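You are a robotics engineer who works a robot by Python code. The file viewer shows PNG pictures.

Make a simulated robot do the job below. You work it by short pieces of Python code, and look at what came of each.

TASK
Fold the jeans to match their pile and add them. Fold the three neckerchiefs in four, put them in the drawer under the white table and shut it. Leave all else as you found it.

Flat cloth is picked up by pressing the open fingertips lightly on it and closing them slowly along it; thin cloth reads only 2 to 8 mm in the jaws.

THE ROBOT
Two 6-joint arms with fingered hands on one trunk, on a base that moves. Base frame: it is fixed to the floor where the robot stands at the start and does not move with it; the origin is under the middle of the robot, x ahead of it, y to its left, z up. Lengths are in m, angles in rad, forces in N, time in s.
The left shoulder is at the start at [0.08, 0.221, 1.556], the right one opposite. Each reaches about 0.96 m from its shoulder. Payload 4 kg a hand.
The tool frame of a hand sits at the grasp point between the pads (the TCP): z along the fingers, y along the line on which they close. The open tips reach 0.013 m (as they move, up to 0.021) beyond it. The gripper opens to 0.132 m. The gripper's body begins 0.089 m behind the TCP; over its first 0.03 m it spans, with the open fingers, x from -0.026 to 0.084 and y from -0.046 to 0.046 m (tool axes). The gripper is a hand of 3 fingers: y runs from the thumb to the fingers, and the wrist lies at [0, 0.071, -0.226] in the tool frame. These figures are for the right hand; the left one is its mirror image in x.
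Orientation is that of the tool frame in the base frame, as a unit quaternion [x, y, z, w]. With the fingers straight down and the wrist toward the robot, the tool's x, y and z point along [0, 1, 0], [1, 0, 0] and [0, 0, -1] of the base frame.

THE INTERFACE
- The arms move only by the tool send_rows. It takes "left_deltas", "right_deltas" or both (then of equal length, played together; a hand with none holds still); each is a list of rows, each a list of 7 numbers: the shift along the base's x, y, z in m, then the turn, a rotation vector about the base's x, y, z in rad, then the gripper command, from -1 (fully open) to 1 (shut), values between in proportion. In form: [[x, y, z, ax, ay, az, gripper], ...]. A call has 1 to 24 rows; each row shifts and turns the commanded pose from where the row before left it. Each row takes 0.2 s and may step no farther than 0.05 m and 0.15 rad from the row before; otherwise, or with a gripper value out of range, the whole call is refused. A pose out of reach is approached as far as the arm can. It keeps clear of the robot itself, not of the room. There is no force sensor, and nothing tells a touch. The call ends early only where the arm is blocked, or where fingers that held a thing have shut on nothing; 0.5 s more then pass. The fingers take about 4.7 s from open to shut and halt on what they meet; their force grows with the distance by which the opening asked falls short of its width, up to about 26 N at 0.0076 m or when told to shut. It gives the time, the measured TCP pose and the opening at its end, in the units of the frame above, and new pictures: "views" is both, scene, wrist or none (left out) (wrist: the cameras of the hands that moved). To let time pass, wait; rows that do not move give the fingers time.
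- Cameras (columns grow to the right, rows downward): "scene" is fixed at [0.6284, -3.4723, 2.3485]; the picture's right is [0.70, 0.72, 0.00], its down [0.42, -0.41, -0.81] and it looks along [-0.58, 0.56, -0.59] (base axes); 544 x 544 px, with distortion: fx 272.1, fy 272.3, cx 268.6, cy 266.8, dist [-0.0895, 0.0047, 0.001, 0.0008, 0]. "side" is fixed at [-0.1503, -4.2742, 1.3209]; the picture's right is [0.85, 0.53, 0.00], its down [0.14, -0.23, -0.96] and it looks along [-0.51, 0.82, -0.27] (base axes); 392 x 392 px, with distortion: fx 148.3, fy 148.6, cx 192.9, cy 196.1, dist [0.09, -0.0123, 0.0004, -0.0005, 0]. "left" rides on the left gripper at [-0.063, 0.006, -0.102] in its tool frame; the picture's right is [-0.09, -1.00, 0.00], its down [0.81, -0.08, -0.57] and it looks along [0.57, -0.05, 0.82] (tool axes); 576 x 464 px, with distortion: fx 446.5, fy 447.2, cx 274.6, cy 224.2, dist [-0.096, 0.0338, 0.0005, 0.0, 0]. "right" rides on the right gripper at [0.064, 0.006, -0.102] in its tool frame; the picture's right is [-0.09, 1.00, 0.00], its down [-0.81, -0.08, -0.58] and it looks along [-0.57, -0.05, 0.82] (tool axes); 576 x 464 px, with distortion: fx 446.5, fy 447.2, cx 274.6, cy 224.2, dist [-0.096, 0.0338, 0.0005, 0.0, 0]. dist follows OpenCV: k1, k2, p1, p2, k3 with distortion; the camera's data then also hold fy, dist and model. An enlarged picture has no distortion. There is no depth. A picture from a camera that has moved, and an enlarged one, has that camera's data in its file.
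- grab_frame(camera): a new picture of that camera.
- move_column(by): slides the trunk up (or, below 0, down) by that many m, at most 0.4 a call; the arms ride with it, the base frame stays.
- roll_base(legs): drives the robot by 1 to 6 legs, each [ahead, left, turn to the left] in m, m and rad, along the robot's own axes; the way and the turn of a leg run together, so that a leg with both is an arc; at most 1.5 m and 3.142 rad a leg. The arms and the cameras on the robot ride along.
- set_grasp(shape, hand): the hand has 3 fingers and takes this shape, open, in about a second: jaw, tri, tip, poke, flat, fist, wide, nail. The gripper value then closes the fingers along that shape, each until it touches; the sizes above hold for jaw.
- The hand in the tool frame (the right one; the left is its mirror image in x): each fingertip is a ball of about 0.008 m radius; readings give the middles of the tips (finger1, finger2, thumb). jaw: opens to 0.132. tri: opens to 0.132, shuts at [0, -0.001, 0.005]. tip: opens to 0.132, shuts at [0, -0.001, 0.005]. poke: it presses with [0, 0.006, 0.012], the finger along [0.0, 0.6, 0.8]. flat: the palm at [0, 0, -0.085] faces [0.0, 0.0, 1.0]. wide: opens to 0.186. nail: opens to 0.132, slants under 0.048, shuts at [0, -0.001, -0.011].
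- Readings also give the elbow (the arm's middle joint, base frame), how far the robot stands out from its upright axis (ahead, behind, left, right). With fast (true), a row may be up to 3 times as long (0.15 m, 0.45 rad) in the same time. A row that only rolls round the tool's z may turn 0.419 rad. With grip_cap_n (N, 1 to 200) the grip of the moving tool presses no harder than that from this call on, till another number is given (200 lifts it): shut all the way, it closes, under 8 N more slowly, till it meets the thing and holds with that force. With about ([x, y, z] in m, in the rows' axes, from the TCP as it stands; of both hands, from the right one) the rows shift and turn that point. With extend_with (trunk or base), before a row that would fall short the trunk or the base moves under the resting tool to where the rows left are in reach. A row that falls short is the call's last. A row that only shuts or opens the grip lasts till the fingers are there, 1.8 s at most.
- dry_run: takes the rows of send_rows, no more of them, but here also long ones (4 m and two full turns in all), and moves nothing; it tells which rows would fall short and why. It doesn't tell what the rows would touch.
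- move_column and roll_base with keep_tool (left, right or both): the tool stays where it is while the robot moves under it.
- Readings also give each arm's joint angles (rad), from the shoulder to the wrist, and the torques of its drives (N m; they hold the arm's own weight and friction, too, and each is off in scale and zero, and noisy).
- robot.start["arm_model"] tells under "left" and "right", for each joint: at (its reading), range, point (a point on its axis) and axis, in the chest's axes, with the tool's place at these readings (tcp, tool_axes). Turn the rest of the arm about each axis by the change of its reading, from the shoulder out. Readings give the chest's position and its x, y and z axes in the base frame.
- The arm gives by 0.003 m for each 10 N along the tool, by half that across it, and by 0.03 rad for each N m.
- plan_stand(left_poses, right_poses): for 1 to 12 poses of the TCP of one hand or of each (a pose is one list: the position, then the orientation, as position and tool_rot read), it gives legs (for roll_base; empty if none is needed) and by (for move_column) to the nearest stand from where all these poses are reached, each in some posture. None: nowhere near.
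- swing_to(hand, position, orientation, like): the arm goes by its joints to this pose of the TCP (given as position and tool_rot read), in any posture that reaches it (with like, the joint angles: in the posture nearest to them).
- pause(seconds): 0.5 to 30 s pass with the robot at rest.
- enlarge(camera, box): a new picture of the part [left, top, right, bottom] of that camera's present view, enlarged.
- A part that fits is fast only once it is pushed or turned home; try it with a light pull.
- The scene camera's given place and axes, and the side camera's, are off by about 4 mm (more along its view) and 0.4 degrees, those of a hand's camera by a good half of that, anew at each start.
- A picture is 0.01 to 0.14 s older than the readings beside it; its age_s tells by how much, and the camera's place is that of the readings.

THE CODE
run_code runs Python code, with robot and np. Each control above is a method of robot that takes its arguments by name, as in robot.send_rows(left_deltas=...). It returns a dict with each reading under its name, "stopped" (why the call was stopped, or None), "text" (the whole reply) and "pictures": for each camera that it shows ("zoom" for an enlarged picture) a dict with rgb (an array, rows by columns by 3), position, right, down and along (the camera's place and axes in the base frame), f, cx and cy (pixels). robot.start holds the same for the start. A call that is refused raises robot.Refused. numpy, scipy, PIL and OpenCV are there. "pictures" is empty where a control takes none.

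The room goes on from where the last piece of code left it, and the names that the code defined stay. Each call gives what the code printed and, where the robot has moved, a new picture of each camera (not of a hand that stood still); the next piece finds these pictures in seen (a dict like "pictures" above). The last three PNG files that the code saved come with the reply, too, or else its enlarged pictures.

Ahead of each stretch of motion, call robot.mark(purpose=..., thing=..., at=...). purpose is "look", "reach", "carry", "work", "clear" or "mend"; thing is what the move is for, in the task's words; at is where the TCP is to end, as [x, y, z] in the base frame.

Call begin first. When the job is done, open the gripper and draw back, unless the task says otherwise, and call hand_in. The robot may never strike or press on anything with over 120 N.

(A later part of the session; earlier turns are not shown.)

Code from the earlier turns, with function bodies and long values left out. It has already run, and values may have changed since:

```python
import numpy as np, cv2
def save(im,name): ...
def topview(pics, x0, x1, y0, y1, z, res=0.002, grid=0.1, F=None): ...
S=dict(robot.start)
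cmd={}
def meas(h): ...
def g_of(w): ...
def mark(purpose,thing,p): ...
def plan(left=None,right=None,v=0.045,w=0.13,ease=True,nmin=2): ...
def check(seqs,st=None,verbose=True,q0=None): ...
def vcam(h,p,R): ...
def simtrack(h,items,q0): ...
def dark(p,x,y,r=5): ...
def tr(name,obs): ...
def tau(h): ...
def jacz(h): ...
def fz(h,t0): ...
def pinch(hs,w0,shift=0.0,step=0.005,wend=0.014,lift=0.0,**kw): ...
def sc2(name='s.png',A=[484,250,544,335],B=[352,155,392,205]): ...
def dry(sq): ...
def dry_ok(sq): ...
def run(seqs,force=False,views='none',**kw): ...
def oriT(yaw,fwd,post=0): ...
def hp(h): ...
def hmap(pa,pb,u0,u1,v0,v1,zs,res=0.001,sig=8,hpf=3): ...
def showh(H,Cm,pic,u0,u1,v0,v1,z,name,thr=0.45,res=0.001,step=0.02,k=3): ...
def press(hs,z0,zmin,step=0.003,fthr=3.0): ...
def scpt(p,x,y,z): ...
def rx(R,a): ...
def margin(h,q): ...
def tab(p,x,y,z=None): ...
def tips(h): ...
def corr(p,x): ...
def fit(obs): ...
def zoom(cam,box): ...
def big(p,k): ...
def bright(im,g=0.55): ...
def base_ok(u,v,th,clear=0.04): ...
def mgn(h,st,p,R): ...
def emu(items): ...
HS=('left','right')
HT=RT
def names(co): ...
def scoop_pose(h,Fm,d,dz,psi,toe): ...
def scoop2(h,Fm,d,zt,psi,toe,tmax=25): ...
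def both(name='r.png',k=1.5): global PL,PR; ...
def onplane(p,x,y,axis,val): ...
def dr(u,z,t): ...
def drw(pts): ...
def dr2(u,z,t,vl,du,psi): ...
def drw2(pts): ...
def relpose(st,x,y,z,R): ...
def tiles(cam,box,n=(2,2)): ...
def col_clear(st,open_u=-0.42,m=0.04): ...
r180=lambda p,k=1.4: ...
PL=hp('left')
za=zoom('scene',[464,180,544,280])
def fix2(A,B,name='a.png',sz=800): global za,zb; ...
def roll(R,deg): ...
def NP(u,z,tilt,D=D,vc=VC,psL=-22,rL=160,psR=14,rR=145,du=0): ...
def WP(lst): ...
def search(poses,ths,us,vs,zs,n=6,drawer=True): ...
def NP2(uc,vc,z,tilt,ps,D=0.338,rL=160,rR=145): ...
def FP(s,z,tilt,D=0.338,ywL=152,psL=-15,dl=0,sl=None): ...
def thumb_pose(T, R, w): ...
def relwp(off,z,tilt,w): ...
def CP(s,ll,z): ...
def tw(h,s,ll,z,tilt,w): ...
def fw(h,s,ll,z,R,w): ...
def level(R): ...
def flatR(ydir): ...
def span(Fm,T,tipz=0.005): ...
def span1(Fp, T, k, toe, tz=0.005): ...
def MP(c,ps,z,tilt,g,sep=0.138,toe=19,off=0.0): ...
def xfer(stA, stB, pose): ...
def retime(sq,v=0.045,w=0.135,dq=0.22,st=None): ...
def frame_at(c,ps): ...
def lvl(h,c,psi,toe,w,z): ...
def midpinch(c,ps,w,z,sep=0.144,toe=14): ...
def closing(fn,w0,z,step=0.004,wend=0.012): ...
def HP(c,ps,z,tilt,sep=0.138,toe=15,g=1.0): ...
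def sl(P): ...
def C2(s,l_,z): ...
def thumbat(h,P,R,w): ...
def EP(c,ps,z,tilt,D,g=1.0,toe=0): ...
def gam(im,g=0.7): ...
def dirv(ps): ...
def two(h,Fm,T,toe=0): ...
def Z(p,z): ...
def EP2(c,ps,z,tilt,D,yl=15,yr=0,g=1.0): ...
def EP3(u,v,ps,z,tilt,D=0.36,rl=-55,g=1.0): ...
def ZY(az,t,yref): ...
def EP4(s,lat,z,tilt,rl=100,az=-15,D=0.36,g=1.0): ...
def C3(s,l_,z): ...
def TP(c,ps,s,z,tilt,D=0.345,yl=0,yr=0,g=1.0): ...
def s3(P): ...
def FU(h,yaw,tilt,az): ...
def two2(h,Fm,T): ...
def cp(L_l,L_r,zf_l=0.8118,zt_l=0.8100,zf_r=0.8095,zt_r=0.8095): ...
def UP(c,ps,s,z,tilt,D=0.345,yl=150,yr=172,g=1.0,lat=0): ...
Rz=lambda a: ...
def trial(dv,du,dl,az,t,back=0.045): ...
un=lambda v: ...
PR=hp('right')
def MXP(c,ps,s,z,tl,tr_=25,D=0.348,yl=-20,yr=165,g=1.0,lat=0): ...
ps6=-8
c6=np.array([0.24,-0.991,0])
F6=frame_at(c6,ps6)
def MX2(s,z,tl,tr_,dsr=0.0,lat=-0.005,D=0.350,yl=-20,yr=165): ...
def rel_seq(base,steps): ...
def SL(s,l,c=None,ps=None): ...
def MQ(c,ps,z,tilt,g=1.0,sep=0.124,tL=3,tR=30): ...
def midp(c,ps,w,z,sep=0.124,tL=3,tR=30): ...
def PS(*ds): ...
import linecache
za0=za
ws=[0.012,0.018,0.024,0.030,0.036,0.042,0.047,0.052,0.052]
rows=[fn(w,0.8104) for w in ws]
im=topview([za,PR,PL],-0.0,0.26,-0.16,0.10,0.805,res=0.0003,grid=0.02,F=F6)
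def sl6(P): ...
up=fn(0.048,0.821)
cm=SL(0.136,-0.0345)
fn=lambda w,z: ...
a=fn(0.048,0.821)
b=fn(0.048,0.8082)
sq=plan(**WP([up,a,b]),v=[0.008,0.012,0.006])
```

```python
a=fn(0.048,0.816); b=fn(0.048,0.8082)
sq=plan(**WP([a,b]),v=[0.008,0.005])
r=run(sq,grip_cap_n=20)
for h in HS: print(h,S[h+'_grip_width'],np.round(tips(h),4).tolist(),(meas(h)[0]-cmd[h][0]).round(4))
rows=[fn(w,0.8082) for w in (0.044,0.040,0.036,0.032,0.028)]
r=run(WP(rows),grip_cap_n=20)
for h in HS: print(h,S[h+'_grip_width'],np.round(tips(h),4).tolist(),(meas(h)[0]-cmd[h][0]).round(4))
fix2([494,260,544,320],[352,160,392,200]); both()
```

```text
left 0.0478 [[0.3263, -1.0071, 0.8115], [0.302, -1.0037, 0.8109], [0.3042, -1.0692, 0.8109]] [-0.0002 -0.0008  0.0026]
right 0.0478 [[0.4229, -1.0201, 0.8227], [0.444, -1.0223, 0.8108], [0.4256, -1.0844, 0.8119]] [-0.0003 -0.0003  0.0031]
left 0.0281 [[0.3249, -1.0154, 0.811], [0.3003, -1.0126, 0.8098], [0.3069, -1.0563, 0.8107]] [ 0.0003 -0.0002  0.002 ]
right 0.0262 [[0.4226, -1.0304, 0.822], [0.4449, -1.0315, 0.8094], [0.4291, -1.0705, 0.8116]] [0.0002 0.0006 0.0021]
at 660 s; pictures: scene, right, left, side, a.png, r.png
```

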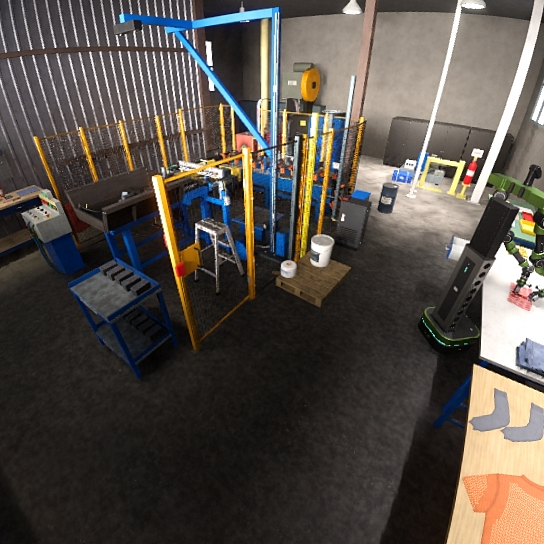

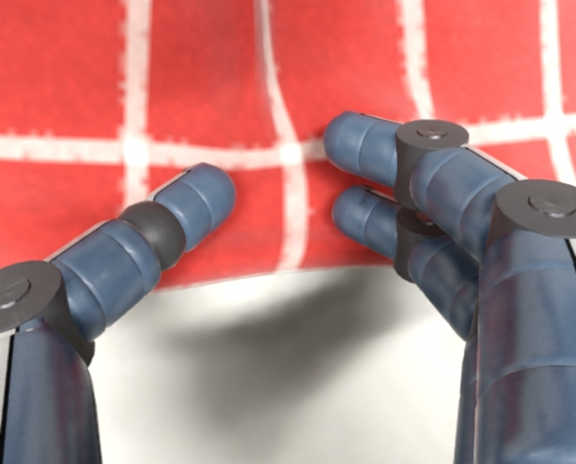

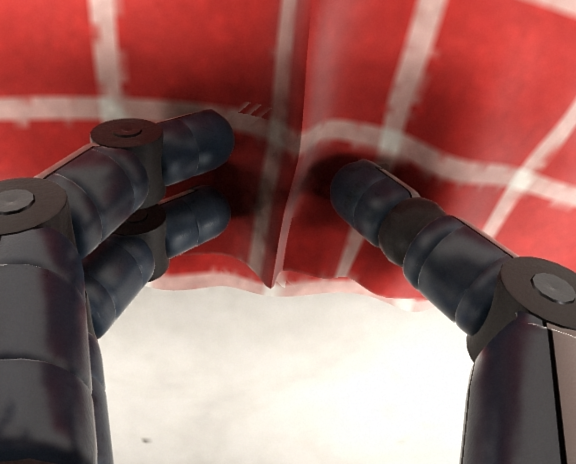

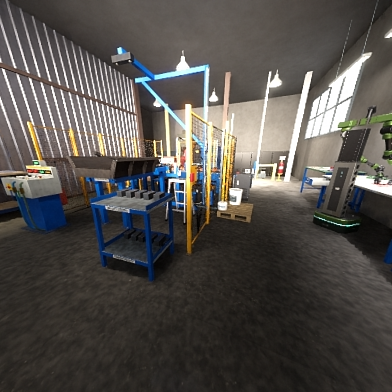

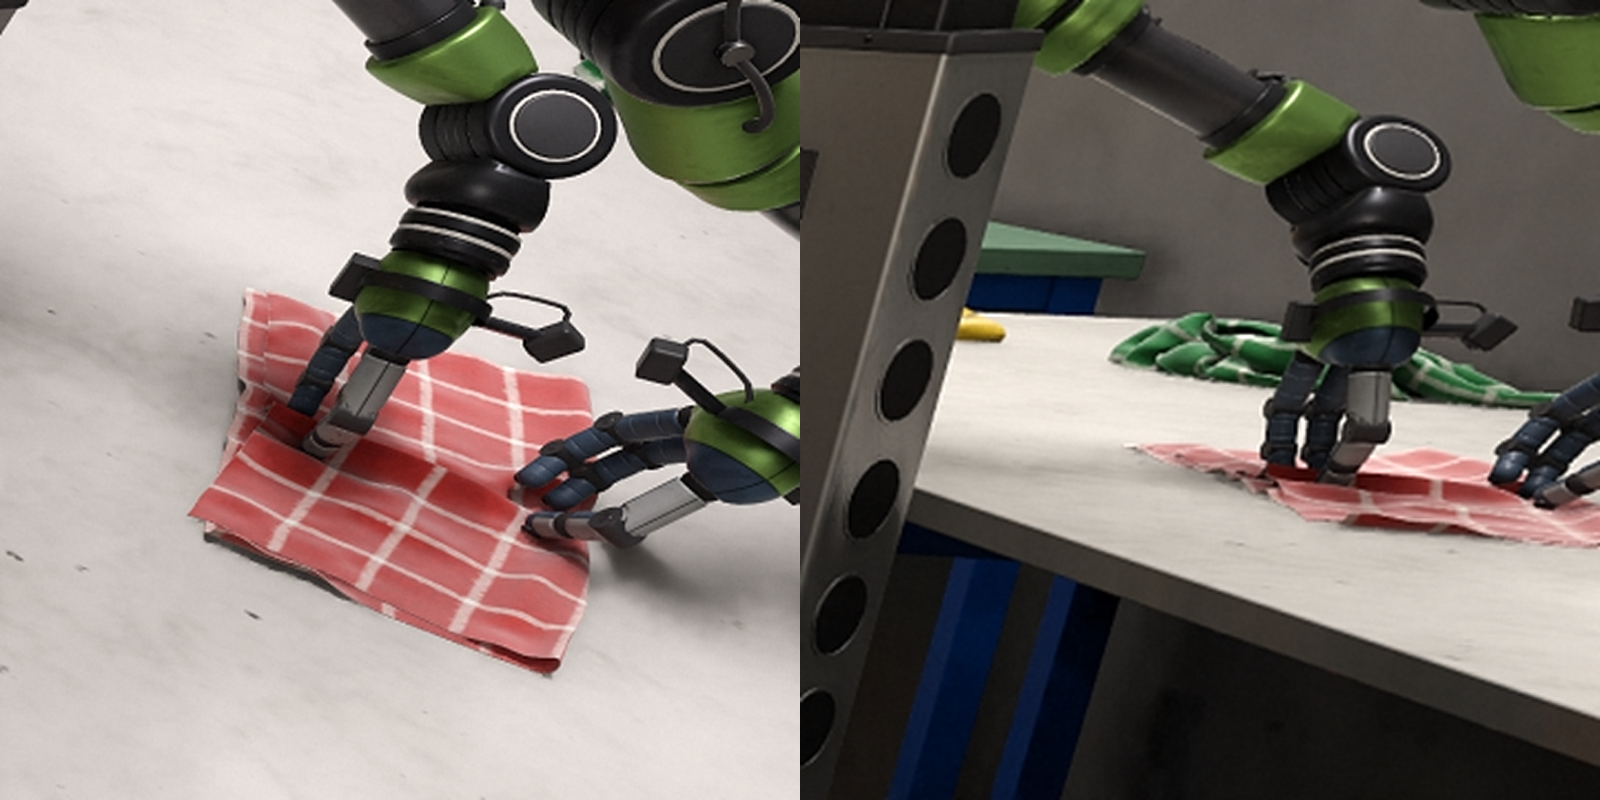

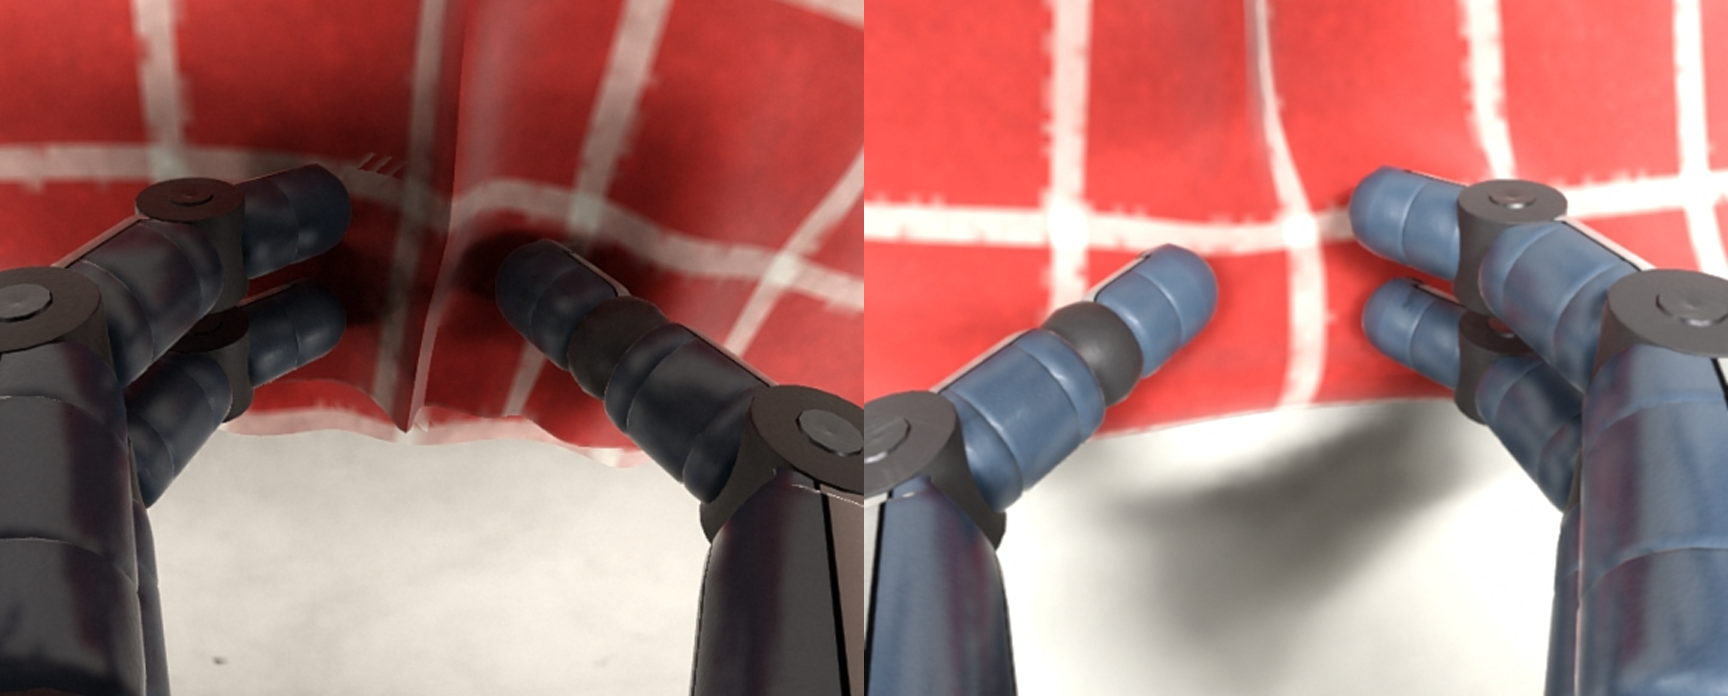

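```python
import re
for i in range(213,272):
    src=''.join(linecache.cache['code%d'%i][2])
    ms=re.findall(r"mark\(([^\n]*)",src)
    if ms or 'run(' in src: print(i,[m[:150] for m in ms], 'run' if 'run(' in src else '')
z3=zoom('left',[150,150,430,330]); save(np.clip((z3['rgb']/255.)**0.6*255,0,255).astype(np.uint8),'z3.png')
z1=zoom('side',[368,178,382,188]); z2=zoom('scene',[506,282,518,294]); save(np.hstack([cv2.resize(z1['rgb'],(1120,800)),cv2.resize(z2['rgb'],(800,800))]),'z.png')
```

```text
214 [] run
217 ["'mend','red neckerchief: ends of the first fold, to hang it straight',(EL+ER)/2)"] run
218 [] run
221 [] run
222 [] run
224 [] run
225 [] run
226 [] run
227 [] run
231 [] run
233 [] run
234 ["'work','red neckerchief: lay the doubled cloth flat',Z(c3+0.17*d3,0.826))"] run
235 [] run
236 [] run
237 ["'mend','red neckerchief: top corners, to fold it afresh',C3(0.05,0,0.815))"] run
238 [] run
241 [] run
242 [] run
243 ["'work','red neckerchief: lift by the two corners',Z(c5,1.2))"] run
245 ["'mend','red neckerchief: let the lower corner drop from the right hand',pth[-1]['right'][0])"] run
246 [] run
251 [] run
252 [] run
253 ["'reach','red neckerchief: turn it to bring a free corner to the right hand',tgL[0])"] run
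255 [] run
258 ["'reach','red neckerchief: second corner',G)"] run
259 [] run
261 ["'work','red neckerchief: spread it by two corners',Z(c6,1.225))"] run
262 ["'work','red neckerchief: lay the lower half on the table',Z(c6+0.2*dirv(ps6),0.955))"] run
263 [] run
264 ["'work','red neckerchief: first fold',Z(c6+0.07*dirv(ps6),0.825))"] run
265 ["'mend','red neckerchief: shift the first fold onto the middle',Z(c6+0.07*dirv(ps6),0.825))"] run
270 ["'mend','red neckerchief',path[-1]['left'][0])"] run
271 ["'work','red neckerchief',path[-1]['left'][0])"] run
at 660 s; pictures: z3.png, z.png
```

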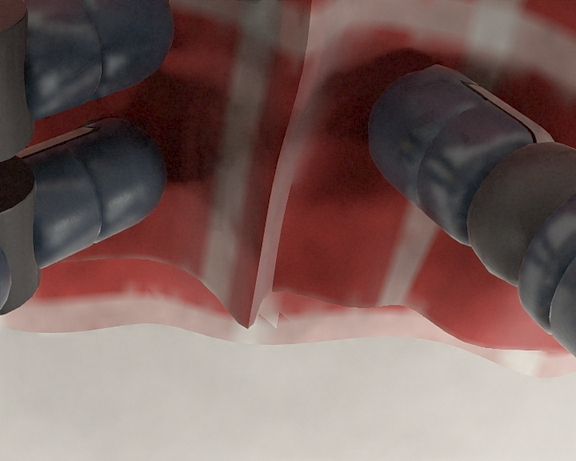

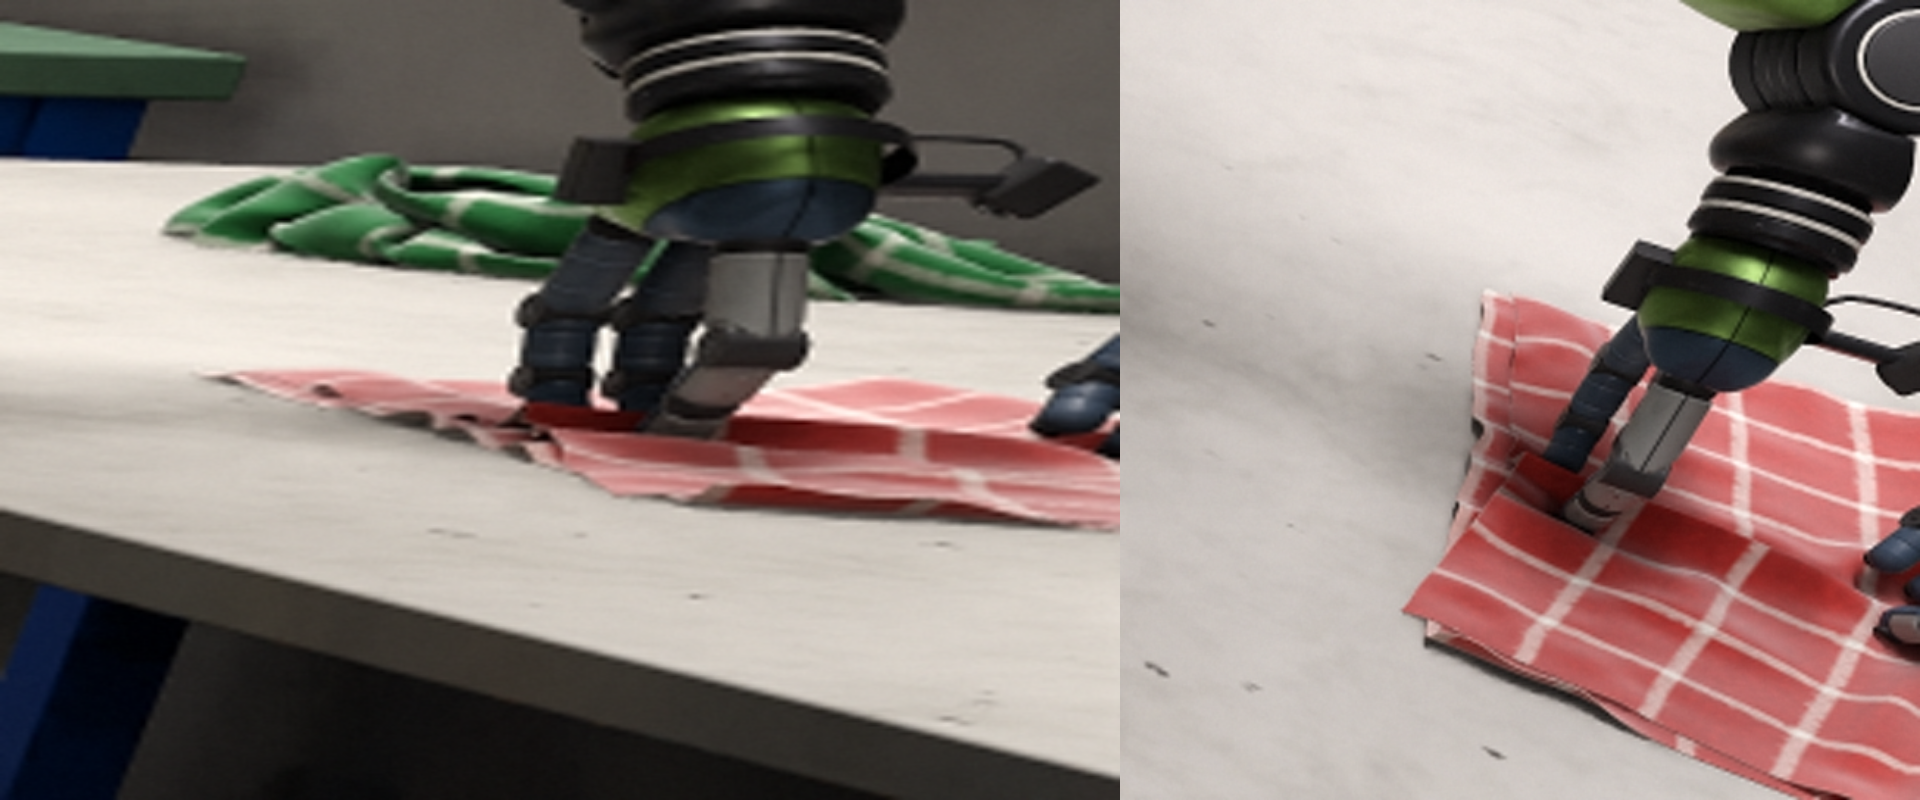

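```python
def TS(h,sT,lT,w,z,toe,yaw=0,dth=0.0,c=None,ps=None):
    """thumb at (sT,lT,z); outer finger level with it (dth: thumb that much lower)"""
    ps=ps6 if ps is None else ps
    L=w+0.017; t=np.degrees(np.arcsin(min(0.3,(0.012*np.sin(np.radians(abs(toe)))+0.001+dth)/L)))
    R=HT(h,ps+90+yaw,t,toe); T=SL(sT,lT,c,ps); T[2]=z
    return (thumb_pose(T,R,w),R,g_of(w))
u1=fn(0.028,0.822); 
hv={'left':TS('left',0.051,-0.072,0.05,0.826,3),'right':TS('right',0.203,-0.068,0.05,0.826,14,dth=0.0007)}
sq=plan(**WP([u1,hv]),v=[0.007,0.012]); check(sq)
mark('mend','red neckerchief',hv['left'][0])
r=run(sq,grip_cap_n=20)
for h in HS: print(h,S[h+'_grip_width'],[sl6(t).tolist() for t in tips(h)])
fix2([494,260,544,320],[352,160,392,200]); both()
im=topview([za,PR,PL],-0.0,0.26,-0.16,0.10,0.8045,res=0.0003,grid=0.02,F=F6)
save(np.clip((im/255.)**0.7*255,0,255).astype(np.uint8),'t.png')
```

```text
check left rows 6 margin 0.22 at row 0 joint 2 wrist 1.06 elbow z 1.23 dq 0.10 q_end [-1.    0.27  0.9   0.74 -1.13  1.38]
check right rows 6 margin 0.25 at row 4 joint 4 wrist 1.69 elbow z 1.21 dq 0.13 q_end [ 0.24  0.11  1.1  -0.39 -1.76 -1.02]
left 0.0493 [[0.0628, -0.0055], [0.0382, -0.0057], [0.0508, -0.0727]]
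right 0.0499 [[0.191, -0.0019], [0.2148, -0.0013], [0.2037, -0.0686]]
at 662 s; pictures: scene, right, left, side, a.png, r.png, t.png
```

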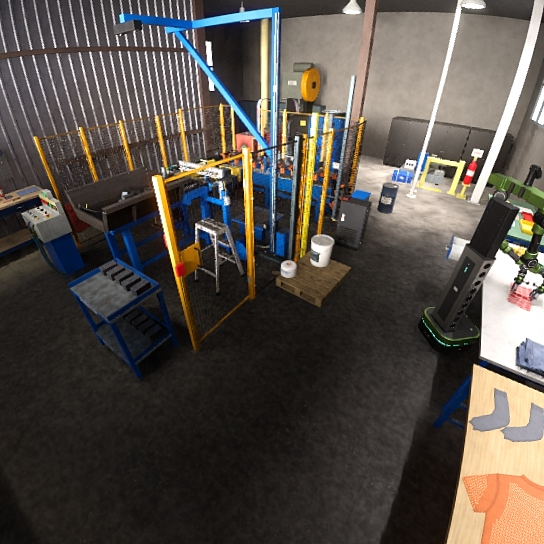

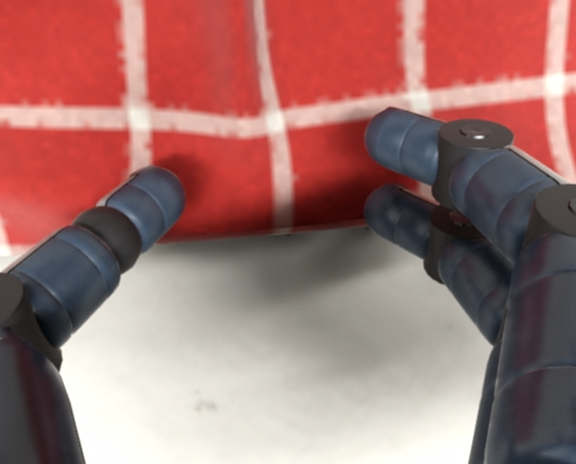

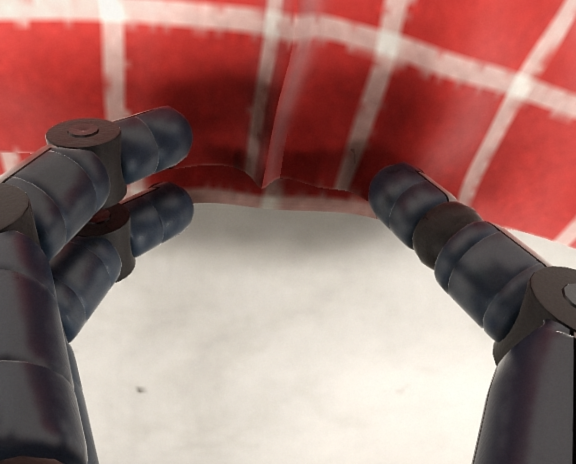

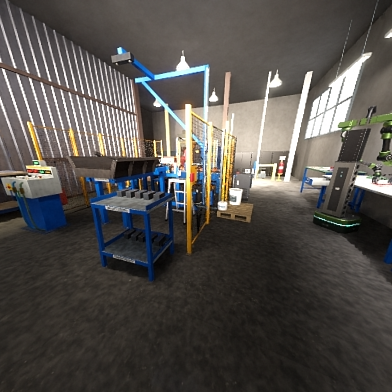

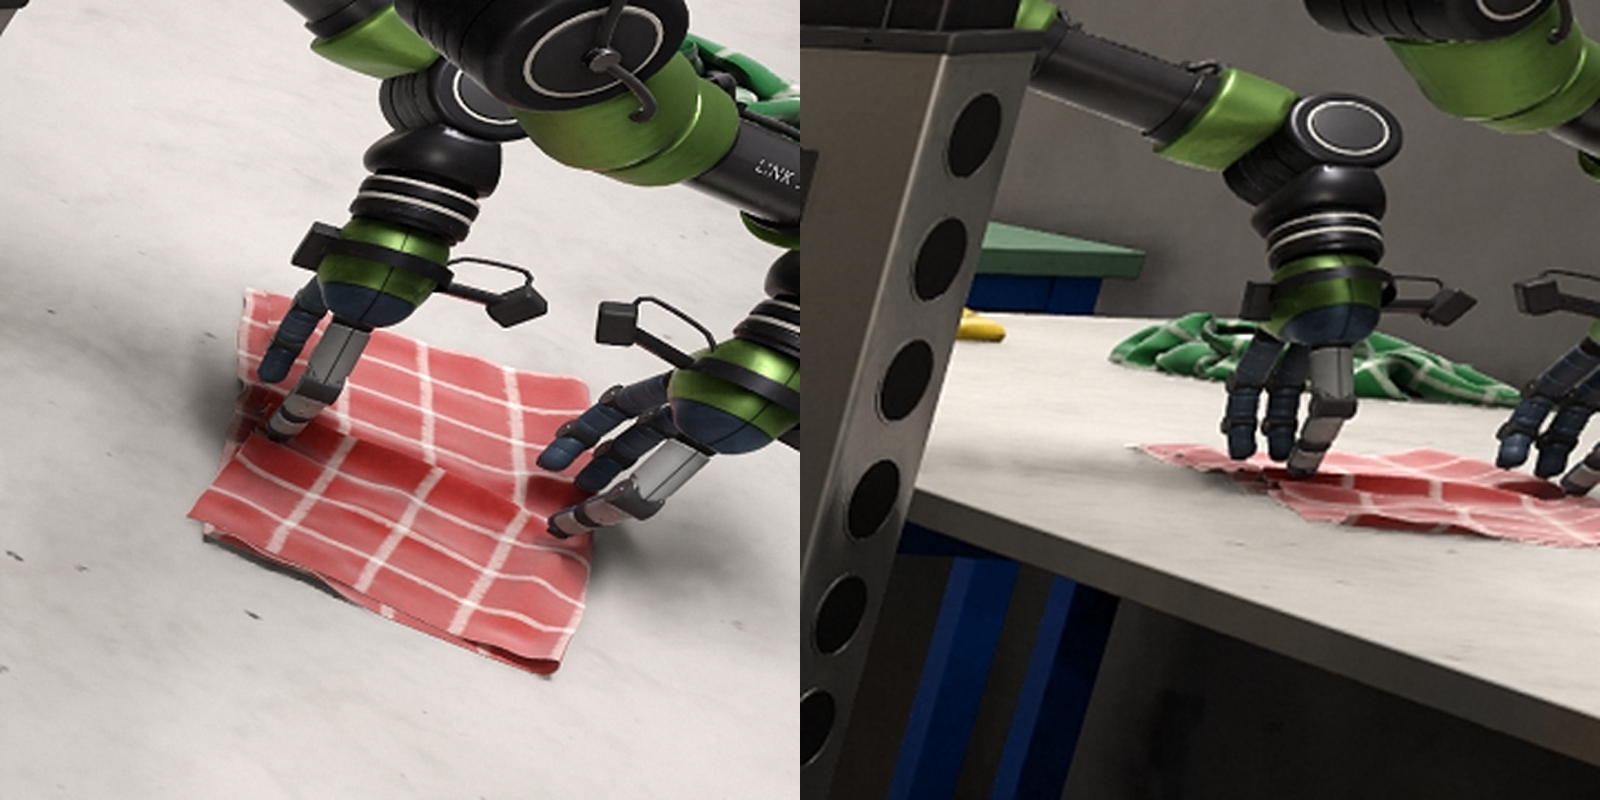

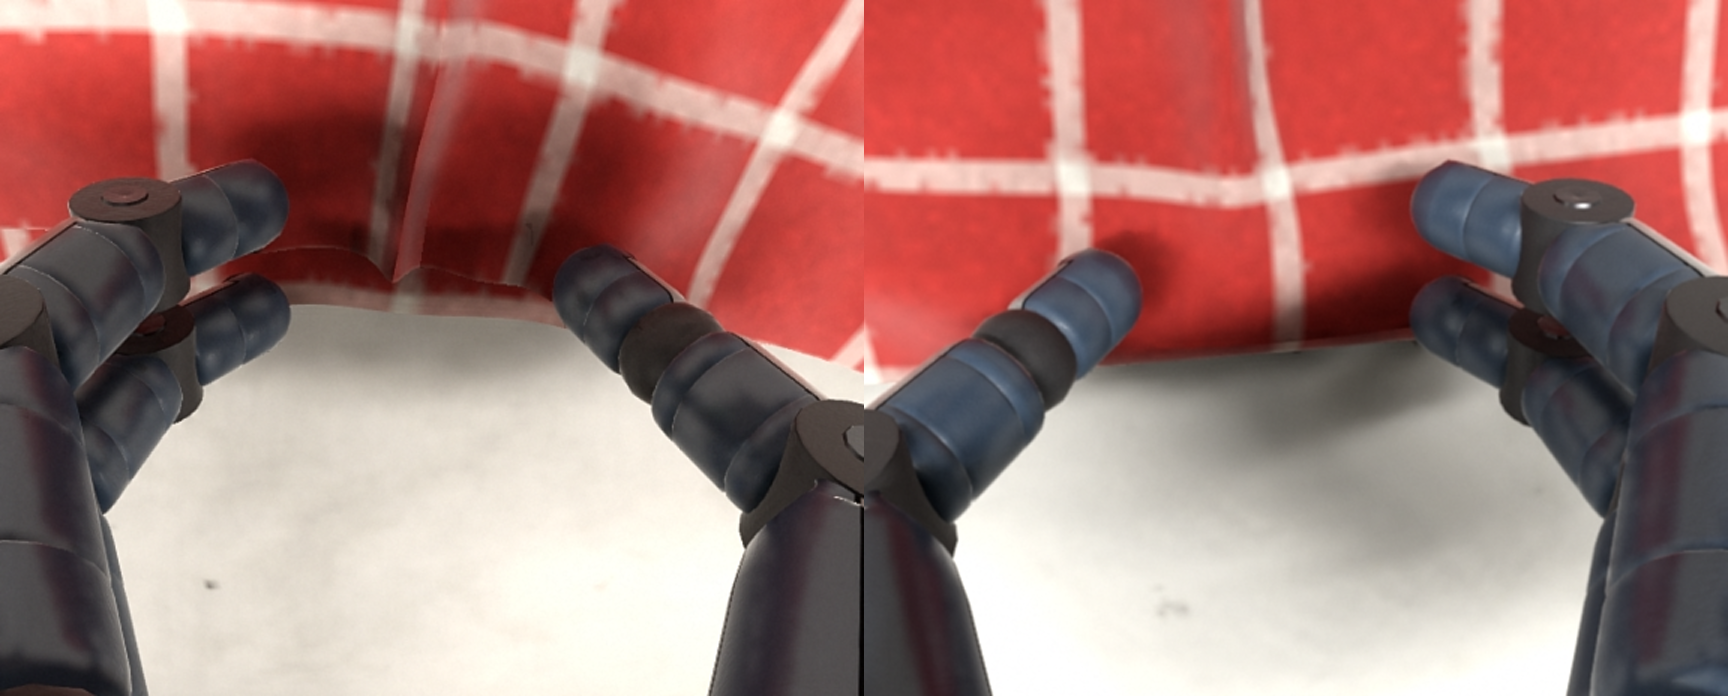

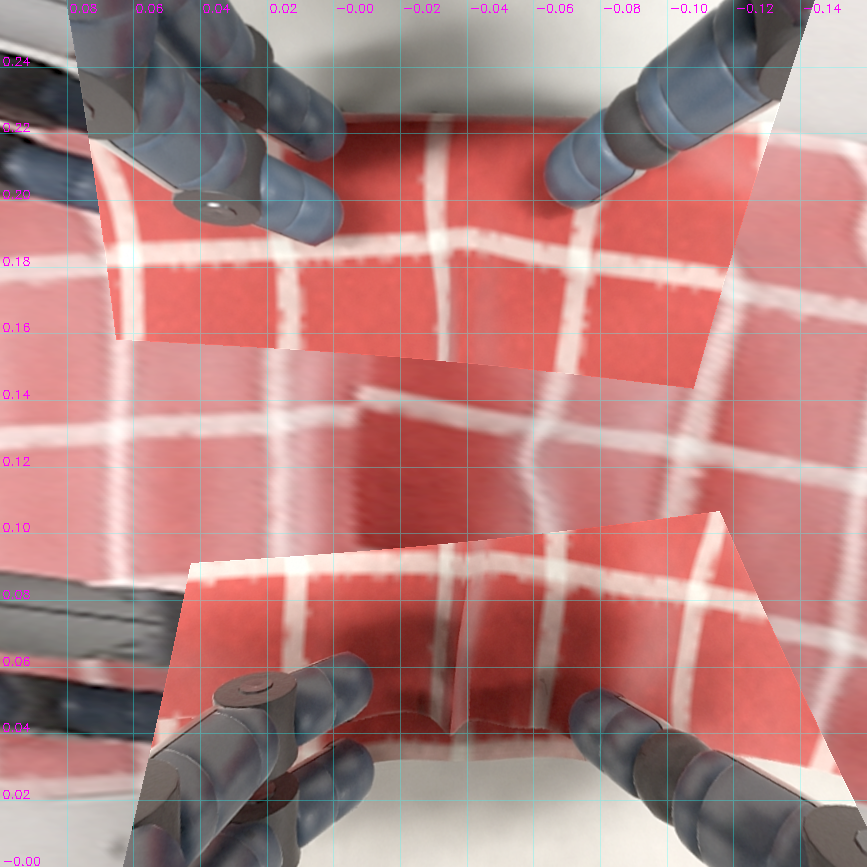

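```python
fn2=lambda w,z: {'left':TS('left',0.0525,-0.0705,w,z,3),'right':TS('right',0.203,-0.068,w,z,12,dth=0.0005)}
sq=plan(**WP([fn2(0.05,0.816),fn2(0.05,0.8080)]),v=[0.008,0.005])
rows=[fn2(w,0.8080) for w in (0.05,0.046,0.042,0.038,0.034,0.030,0.026,0.022)]
sq={h:sq[h]+WP(rows)[h] for h in HS}
mark('reach','red neckerchief',rows[-1]['left'][0])
r=run(sq,grip_cap_n=20)
for h in HS: print(h,S[h+'_grip_width'],[sl6(t).tolist() for t in tips(h)],[t[2].round(4) for t in tips(h)],(meas(h)[0]-cmd[h][0]).round(4))
fix2([494,260,544,320],[352,160,392,200]); both()
z3=zoom('left',[150,130,430,310]);z4=zoom('right',[150,130,430,310]); save(np.clip((np.hstack([z3['rgb'],z4['rgb']])/255.)**0.6*255,0,255).astype(np.uint8),'z3.png')
```

```text
left 0.0155 [[0.0646, -0.0413], [0.0404, -0.0416], [0.0529, -0.06]] [np.float64(0.8117), np.float64(0.8103), np.float64(0.8131)] [-0.0001 -0.0001  0.0007]
right 0.0166 [[0.1911, -0.0362], [0.2149, -0.035], [0.2034, -0.0591]] [np.float64(0.8139), np.float64(0.8105), np.float64(0.8128)] [-0.0001  0.0005  0.0006]
at 665 s; pictures: scene, right, left, side, a.png, r.png, z3.png
```

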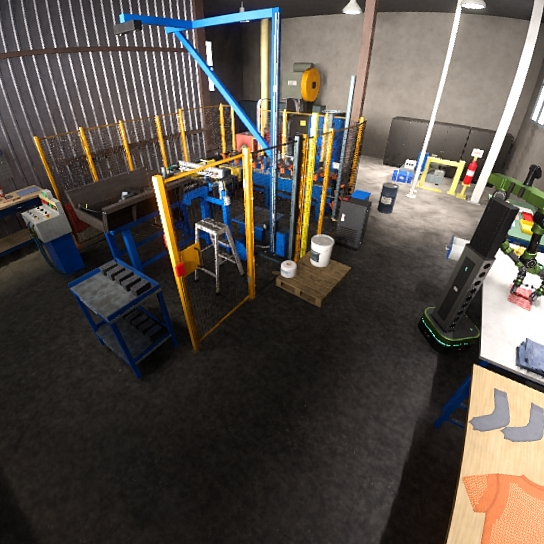

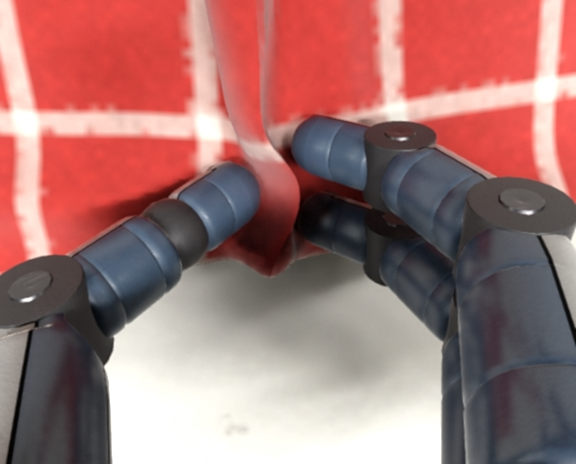

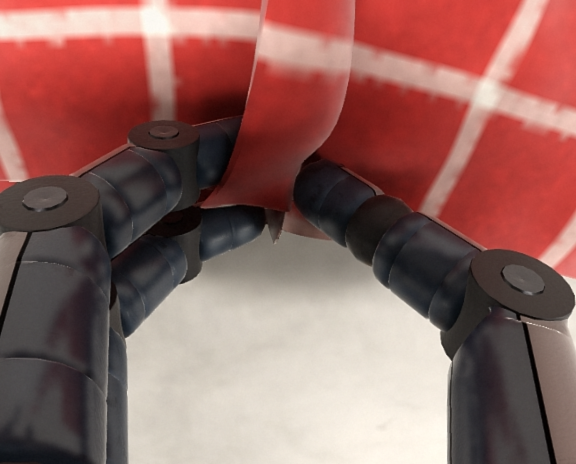

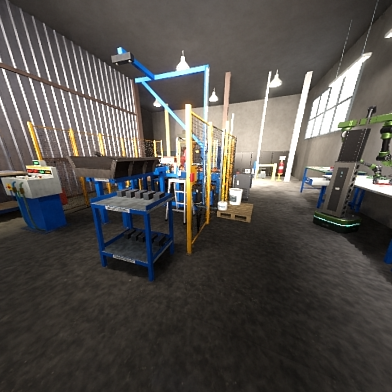

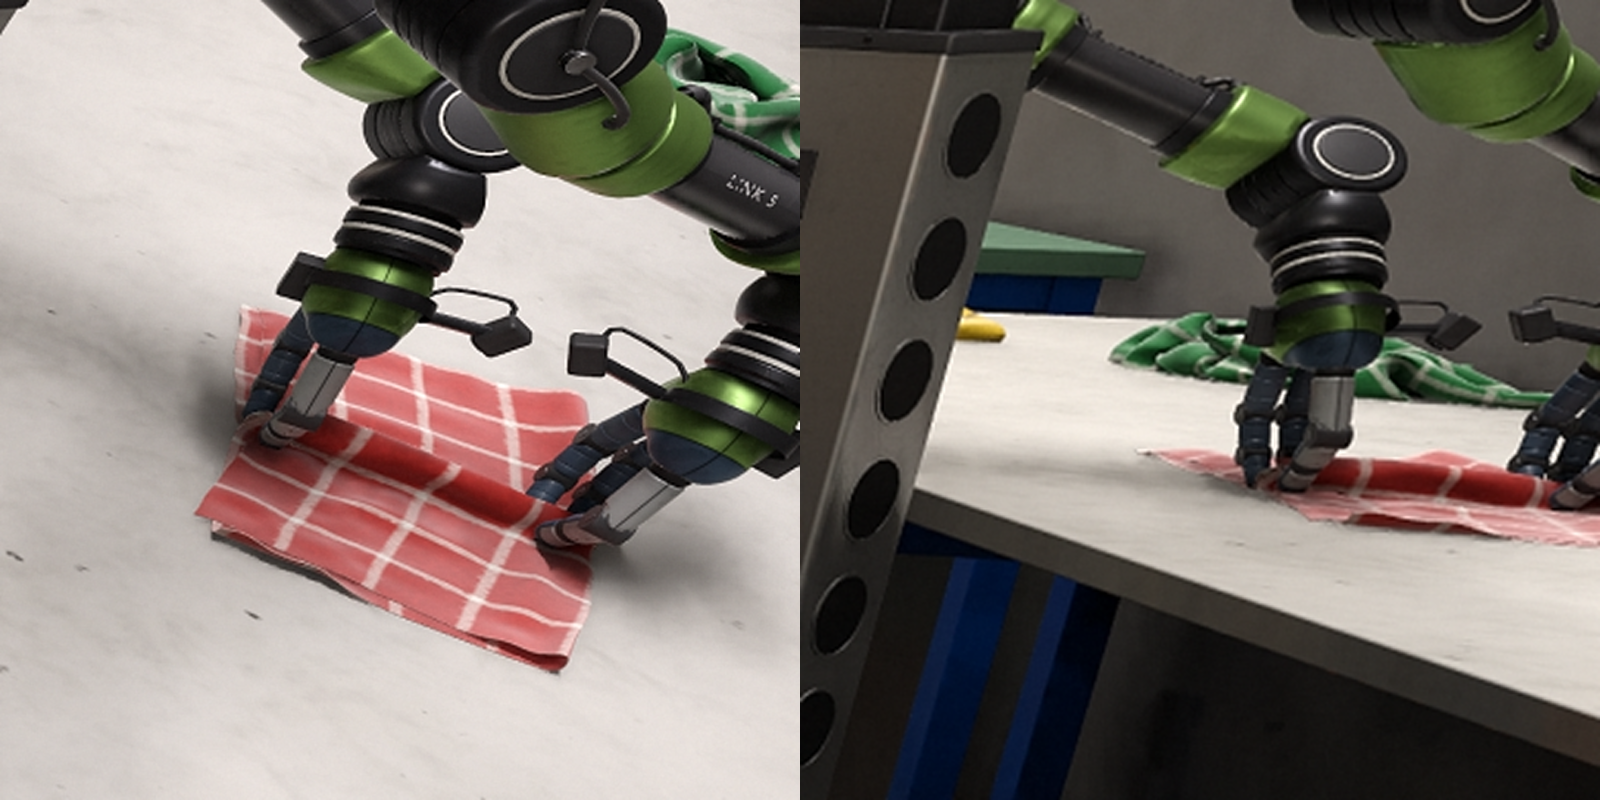

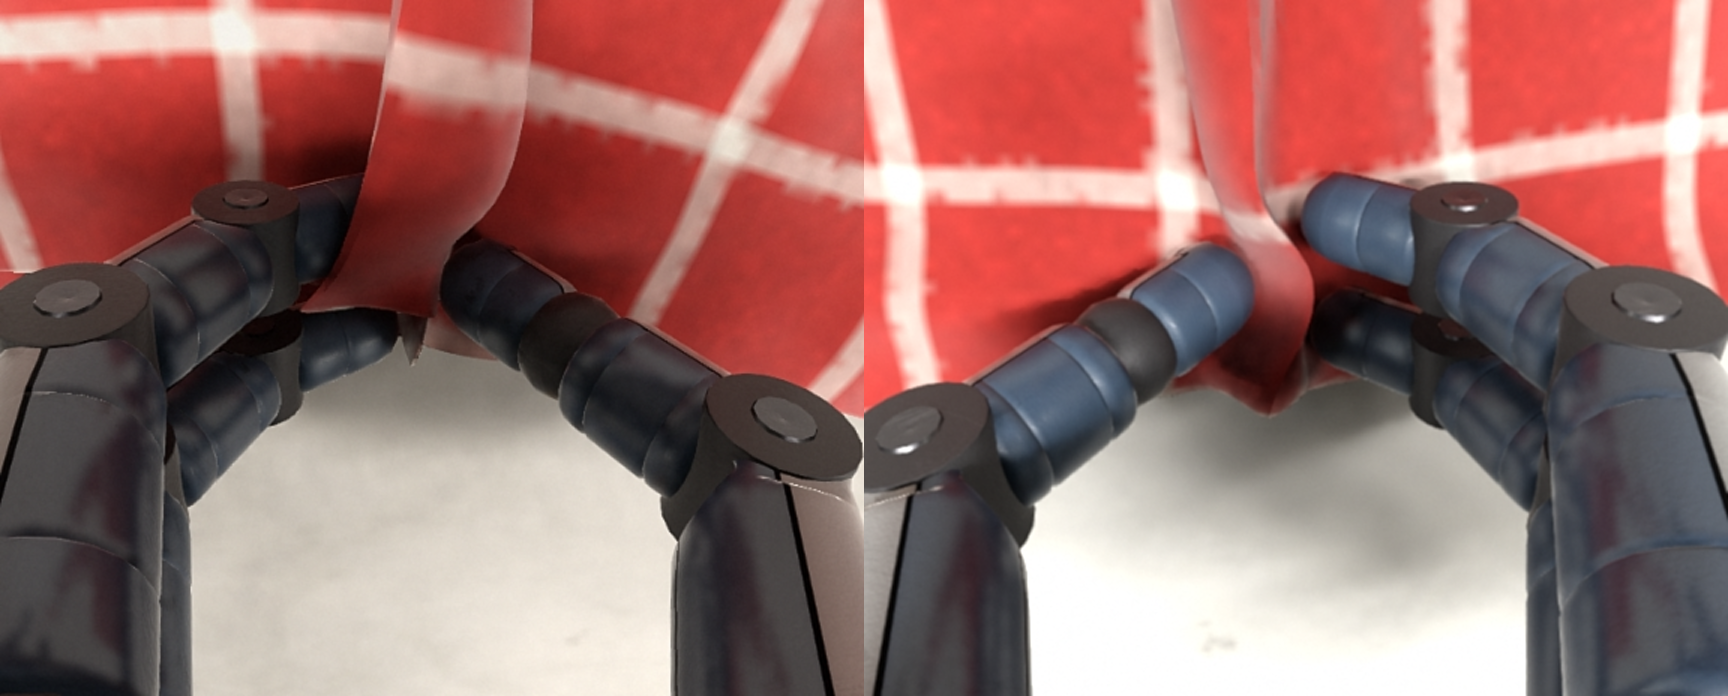

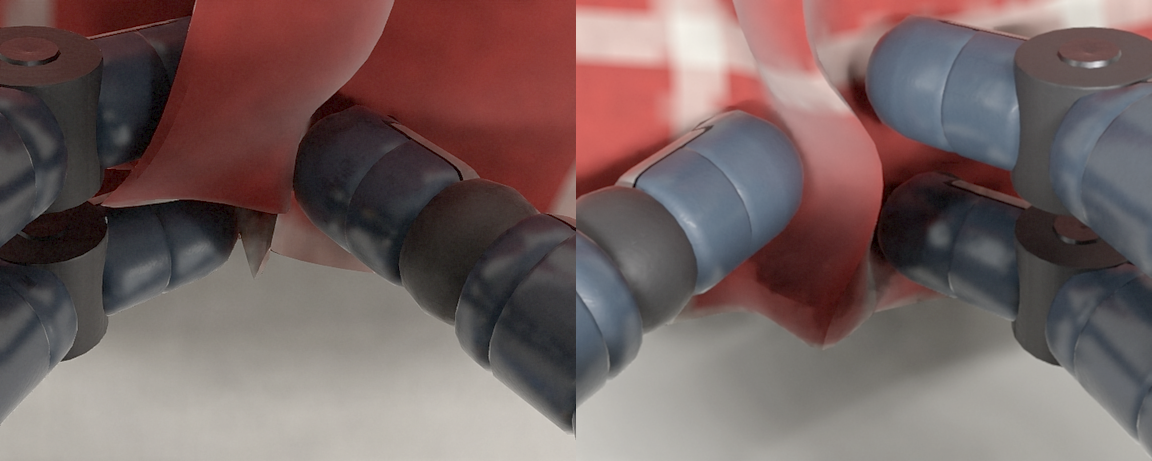

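```python
b={h:(cmd[h][0].copy(),cmd[h][1],1.0) for h in HS}
r=run(WP([b,b,b]),grip_cap_n=20)
for h in HS: print(h,S[h+'_grip_width'],[sl6(t).tolist() for t in tips(h)],[t[2].round(4) for t in tips(h)])
cm=(b['left'][0]+b['right'][0])/2; sep=np.linalg.norm((b['left'][0]-b['right'][0])[:2]); print(cm,sep)
sq=plan(**WP([MQ(cm,ps6,0.835,8,sep=sep,tL=4,tR=12),MQ(cm,ps6,0.875,16,sep=sep,tL=6,tR=11)]),v=0.012)
check(sq)
mark('work','red neckerchief',Z(cm,1.01))
r=run(sq,grip_cap_n=20)
for h in HS: print(h,S[h+'_grip_width'])
fix2([494,260,544,320],[352,160,392,200]); both()
z1=zoom('side',[366,172,386,188]); z2=zoom('scene',[504,278,522,296]); save(np.clip((np.hstack([cv2.resize(z1['rgb'],(1000,800)),cv2.resize(z2['rgb'],(800,800))])/255.)**0.7*255,0,255).astype(np.uint8),'z.png')
```

```text
left 0.0109 [[0.0639, -0.0422], [0.0398, -0.0422], [0.0522, -0.059]] [np.float64(0.812), np.float64(0.8094), np.float64(0.8126)]
right 0.0106 [[0.1904, -0.04], [0.2151, -0.0377], [0.2037, -0.055]] [np.float64(0.8156), np.float64(0.8107), np.float64(0.8143)]
[ 0.35984319 -1.05842871  0.81334727] 0.15155667560683028
check left rows 7 margin 0.46 at row 0 joint 2 wrist 1.05 elbow z 1.22 dq 0.08 q_end [-1.16  0.21  1.15  0.41 -1.17  1.7 ]
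check right rows 7 margin 0.27 at row 6 joint 4 wrist 1.67 elbow z 1.20 dq 0.07 q_end [ 0.37 -0.07  1.47 -0.31 -1.74 -1.18]
left 0.0106
right 0.0086
at 668 s; pictures: scene, right, left, side, a.png, r.png, z.png
```

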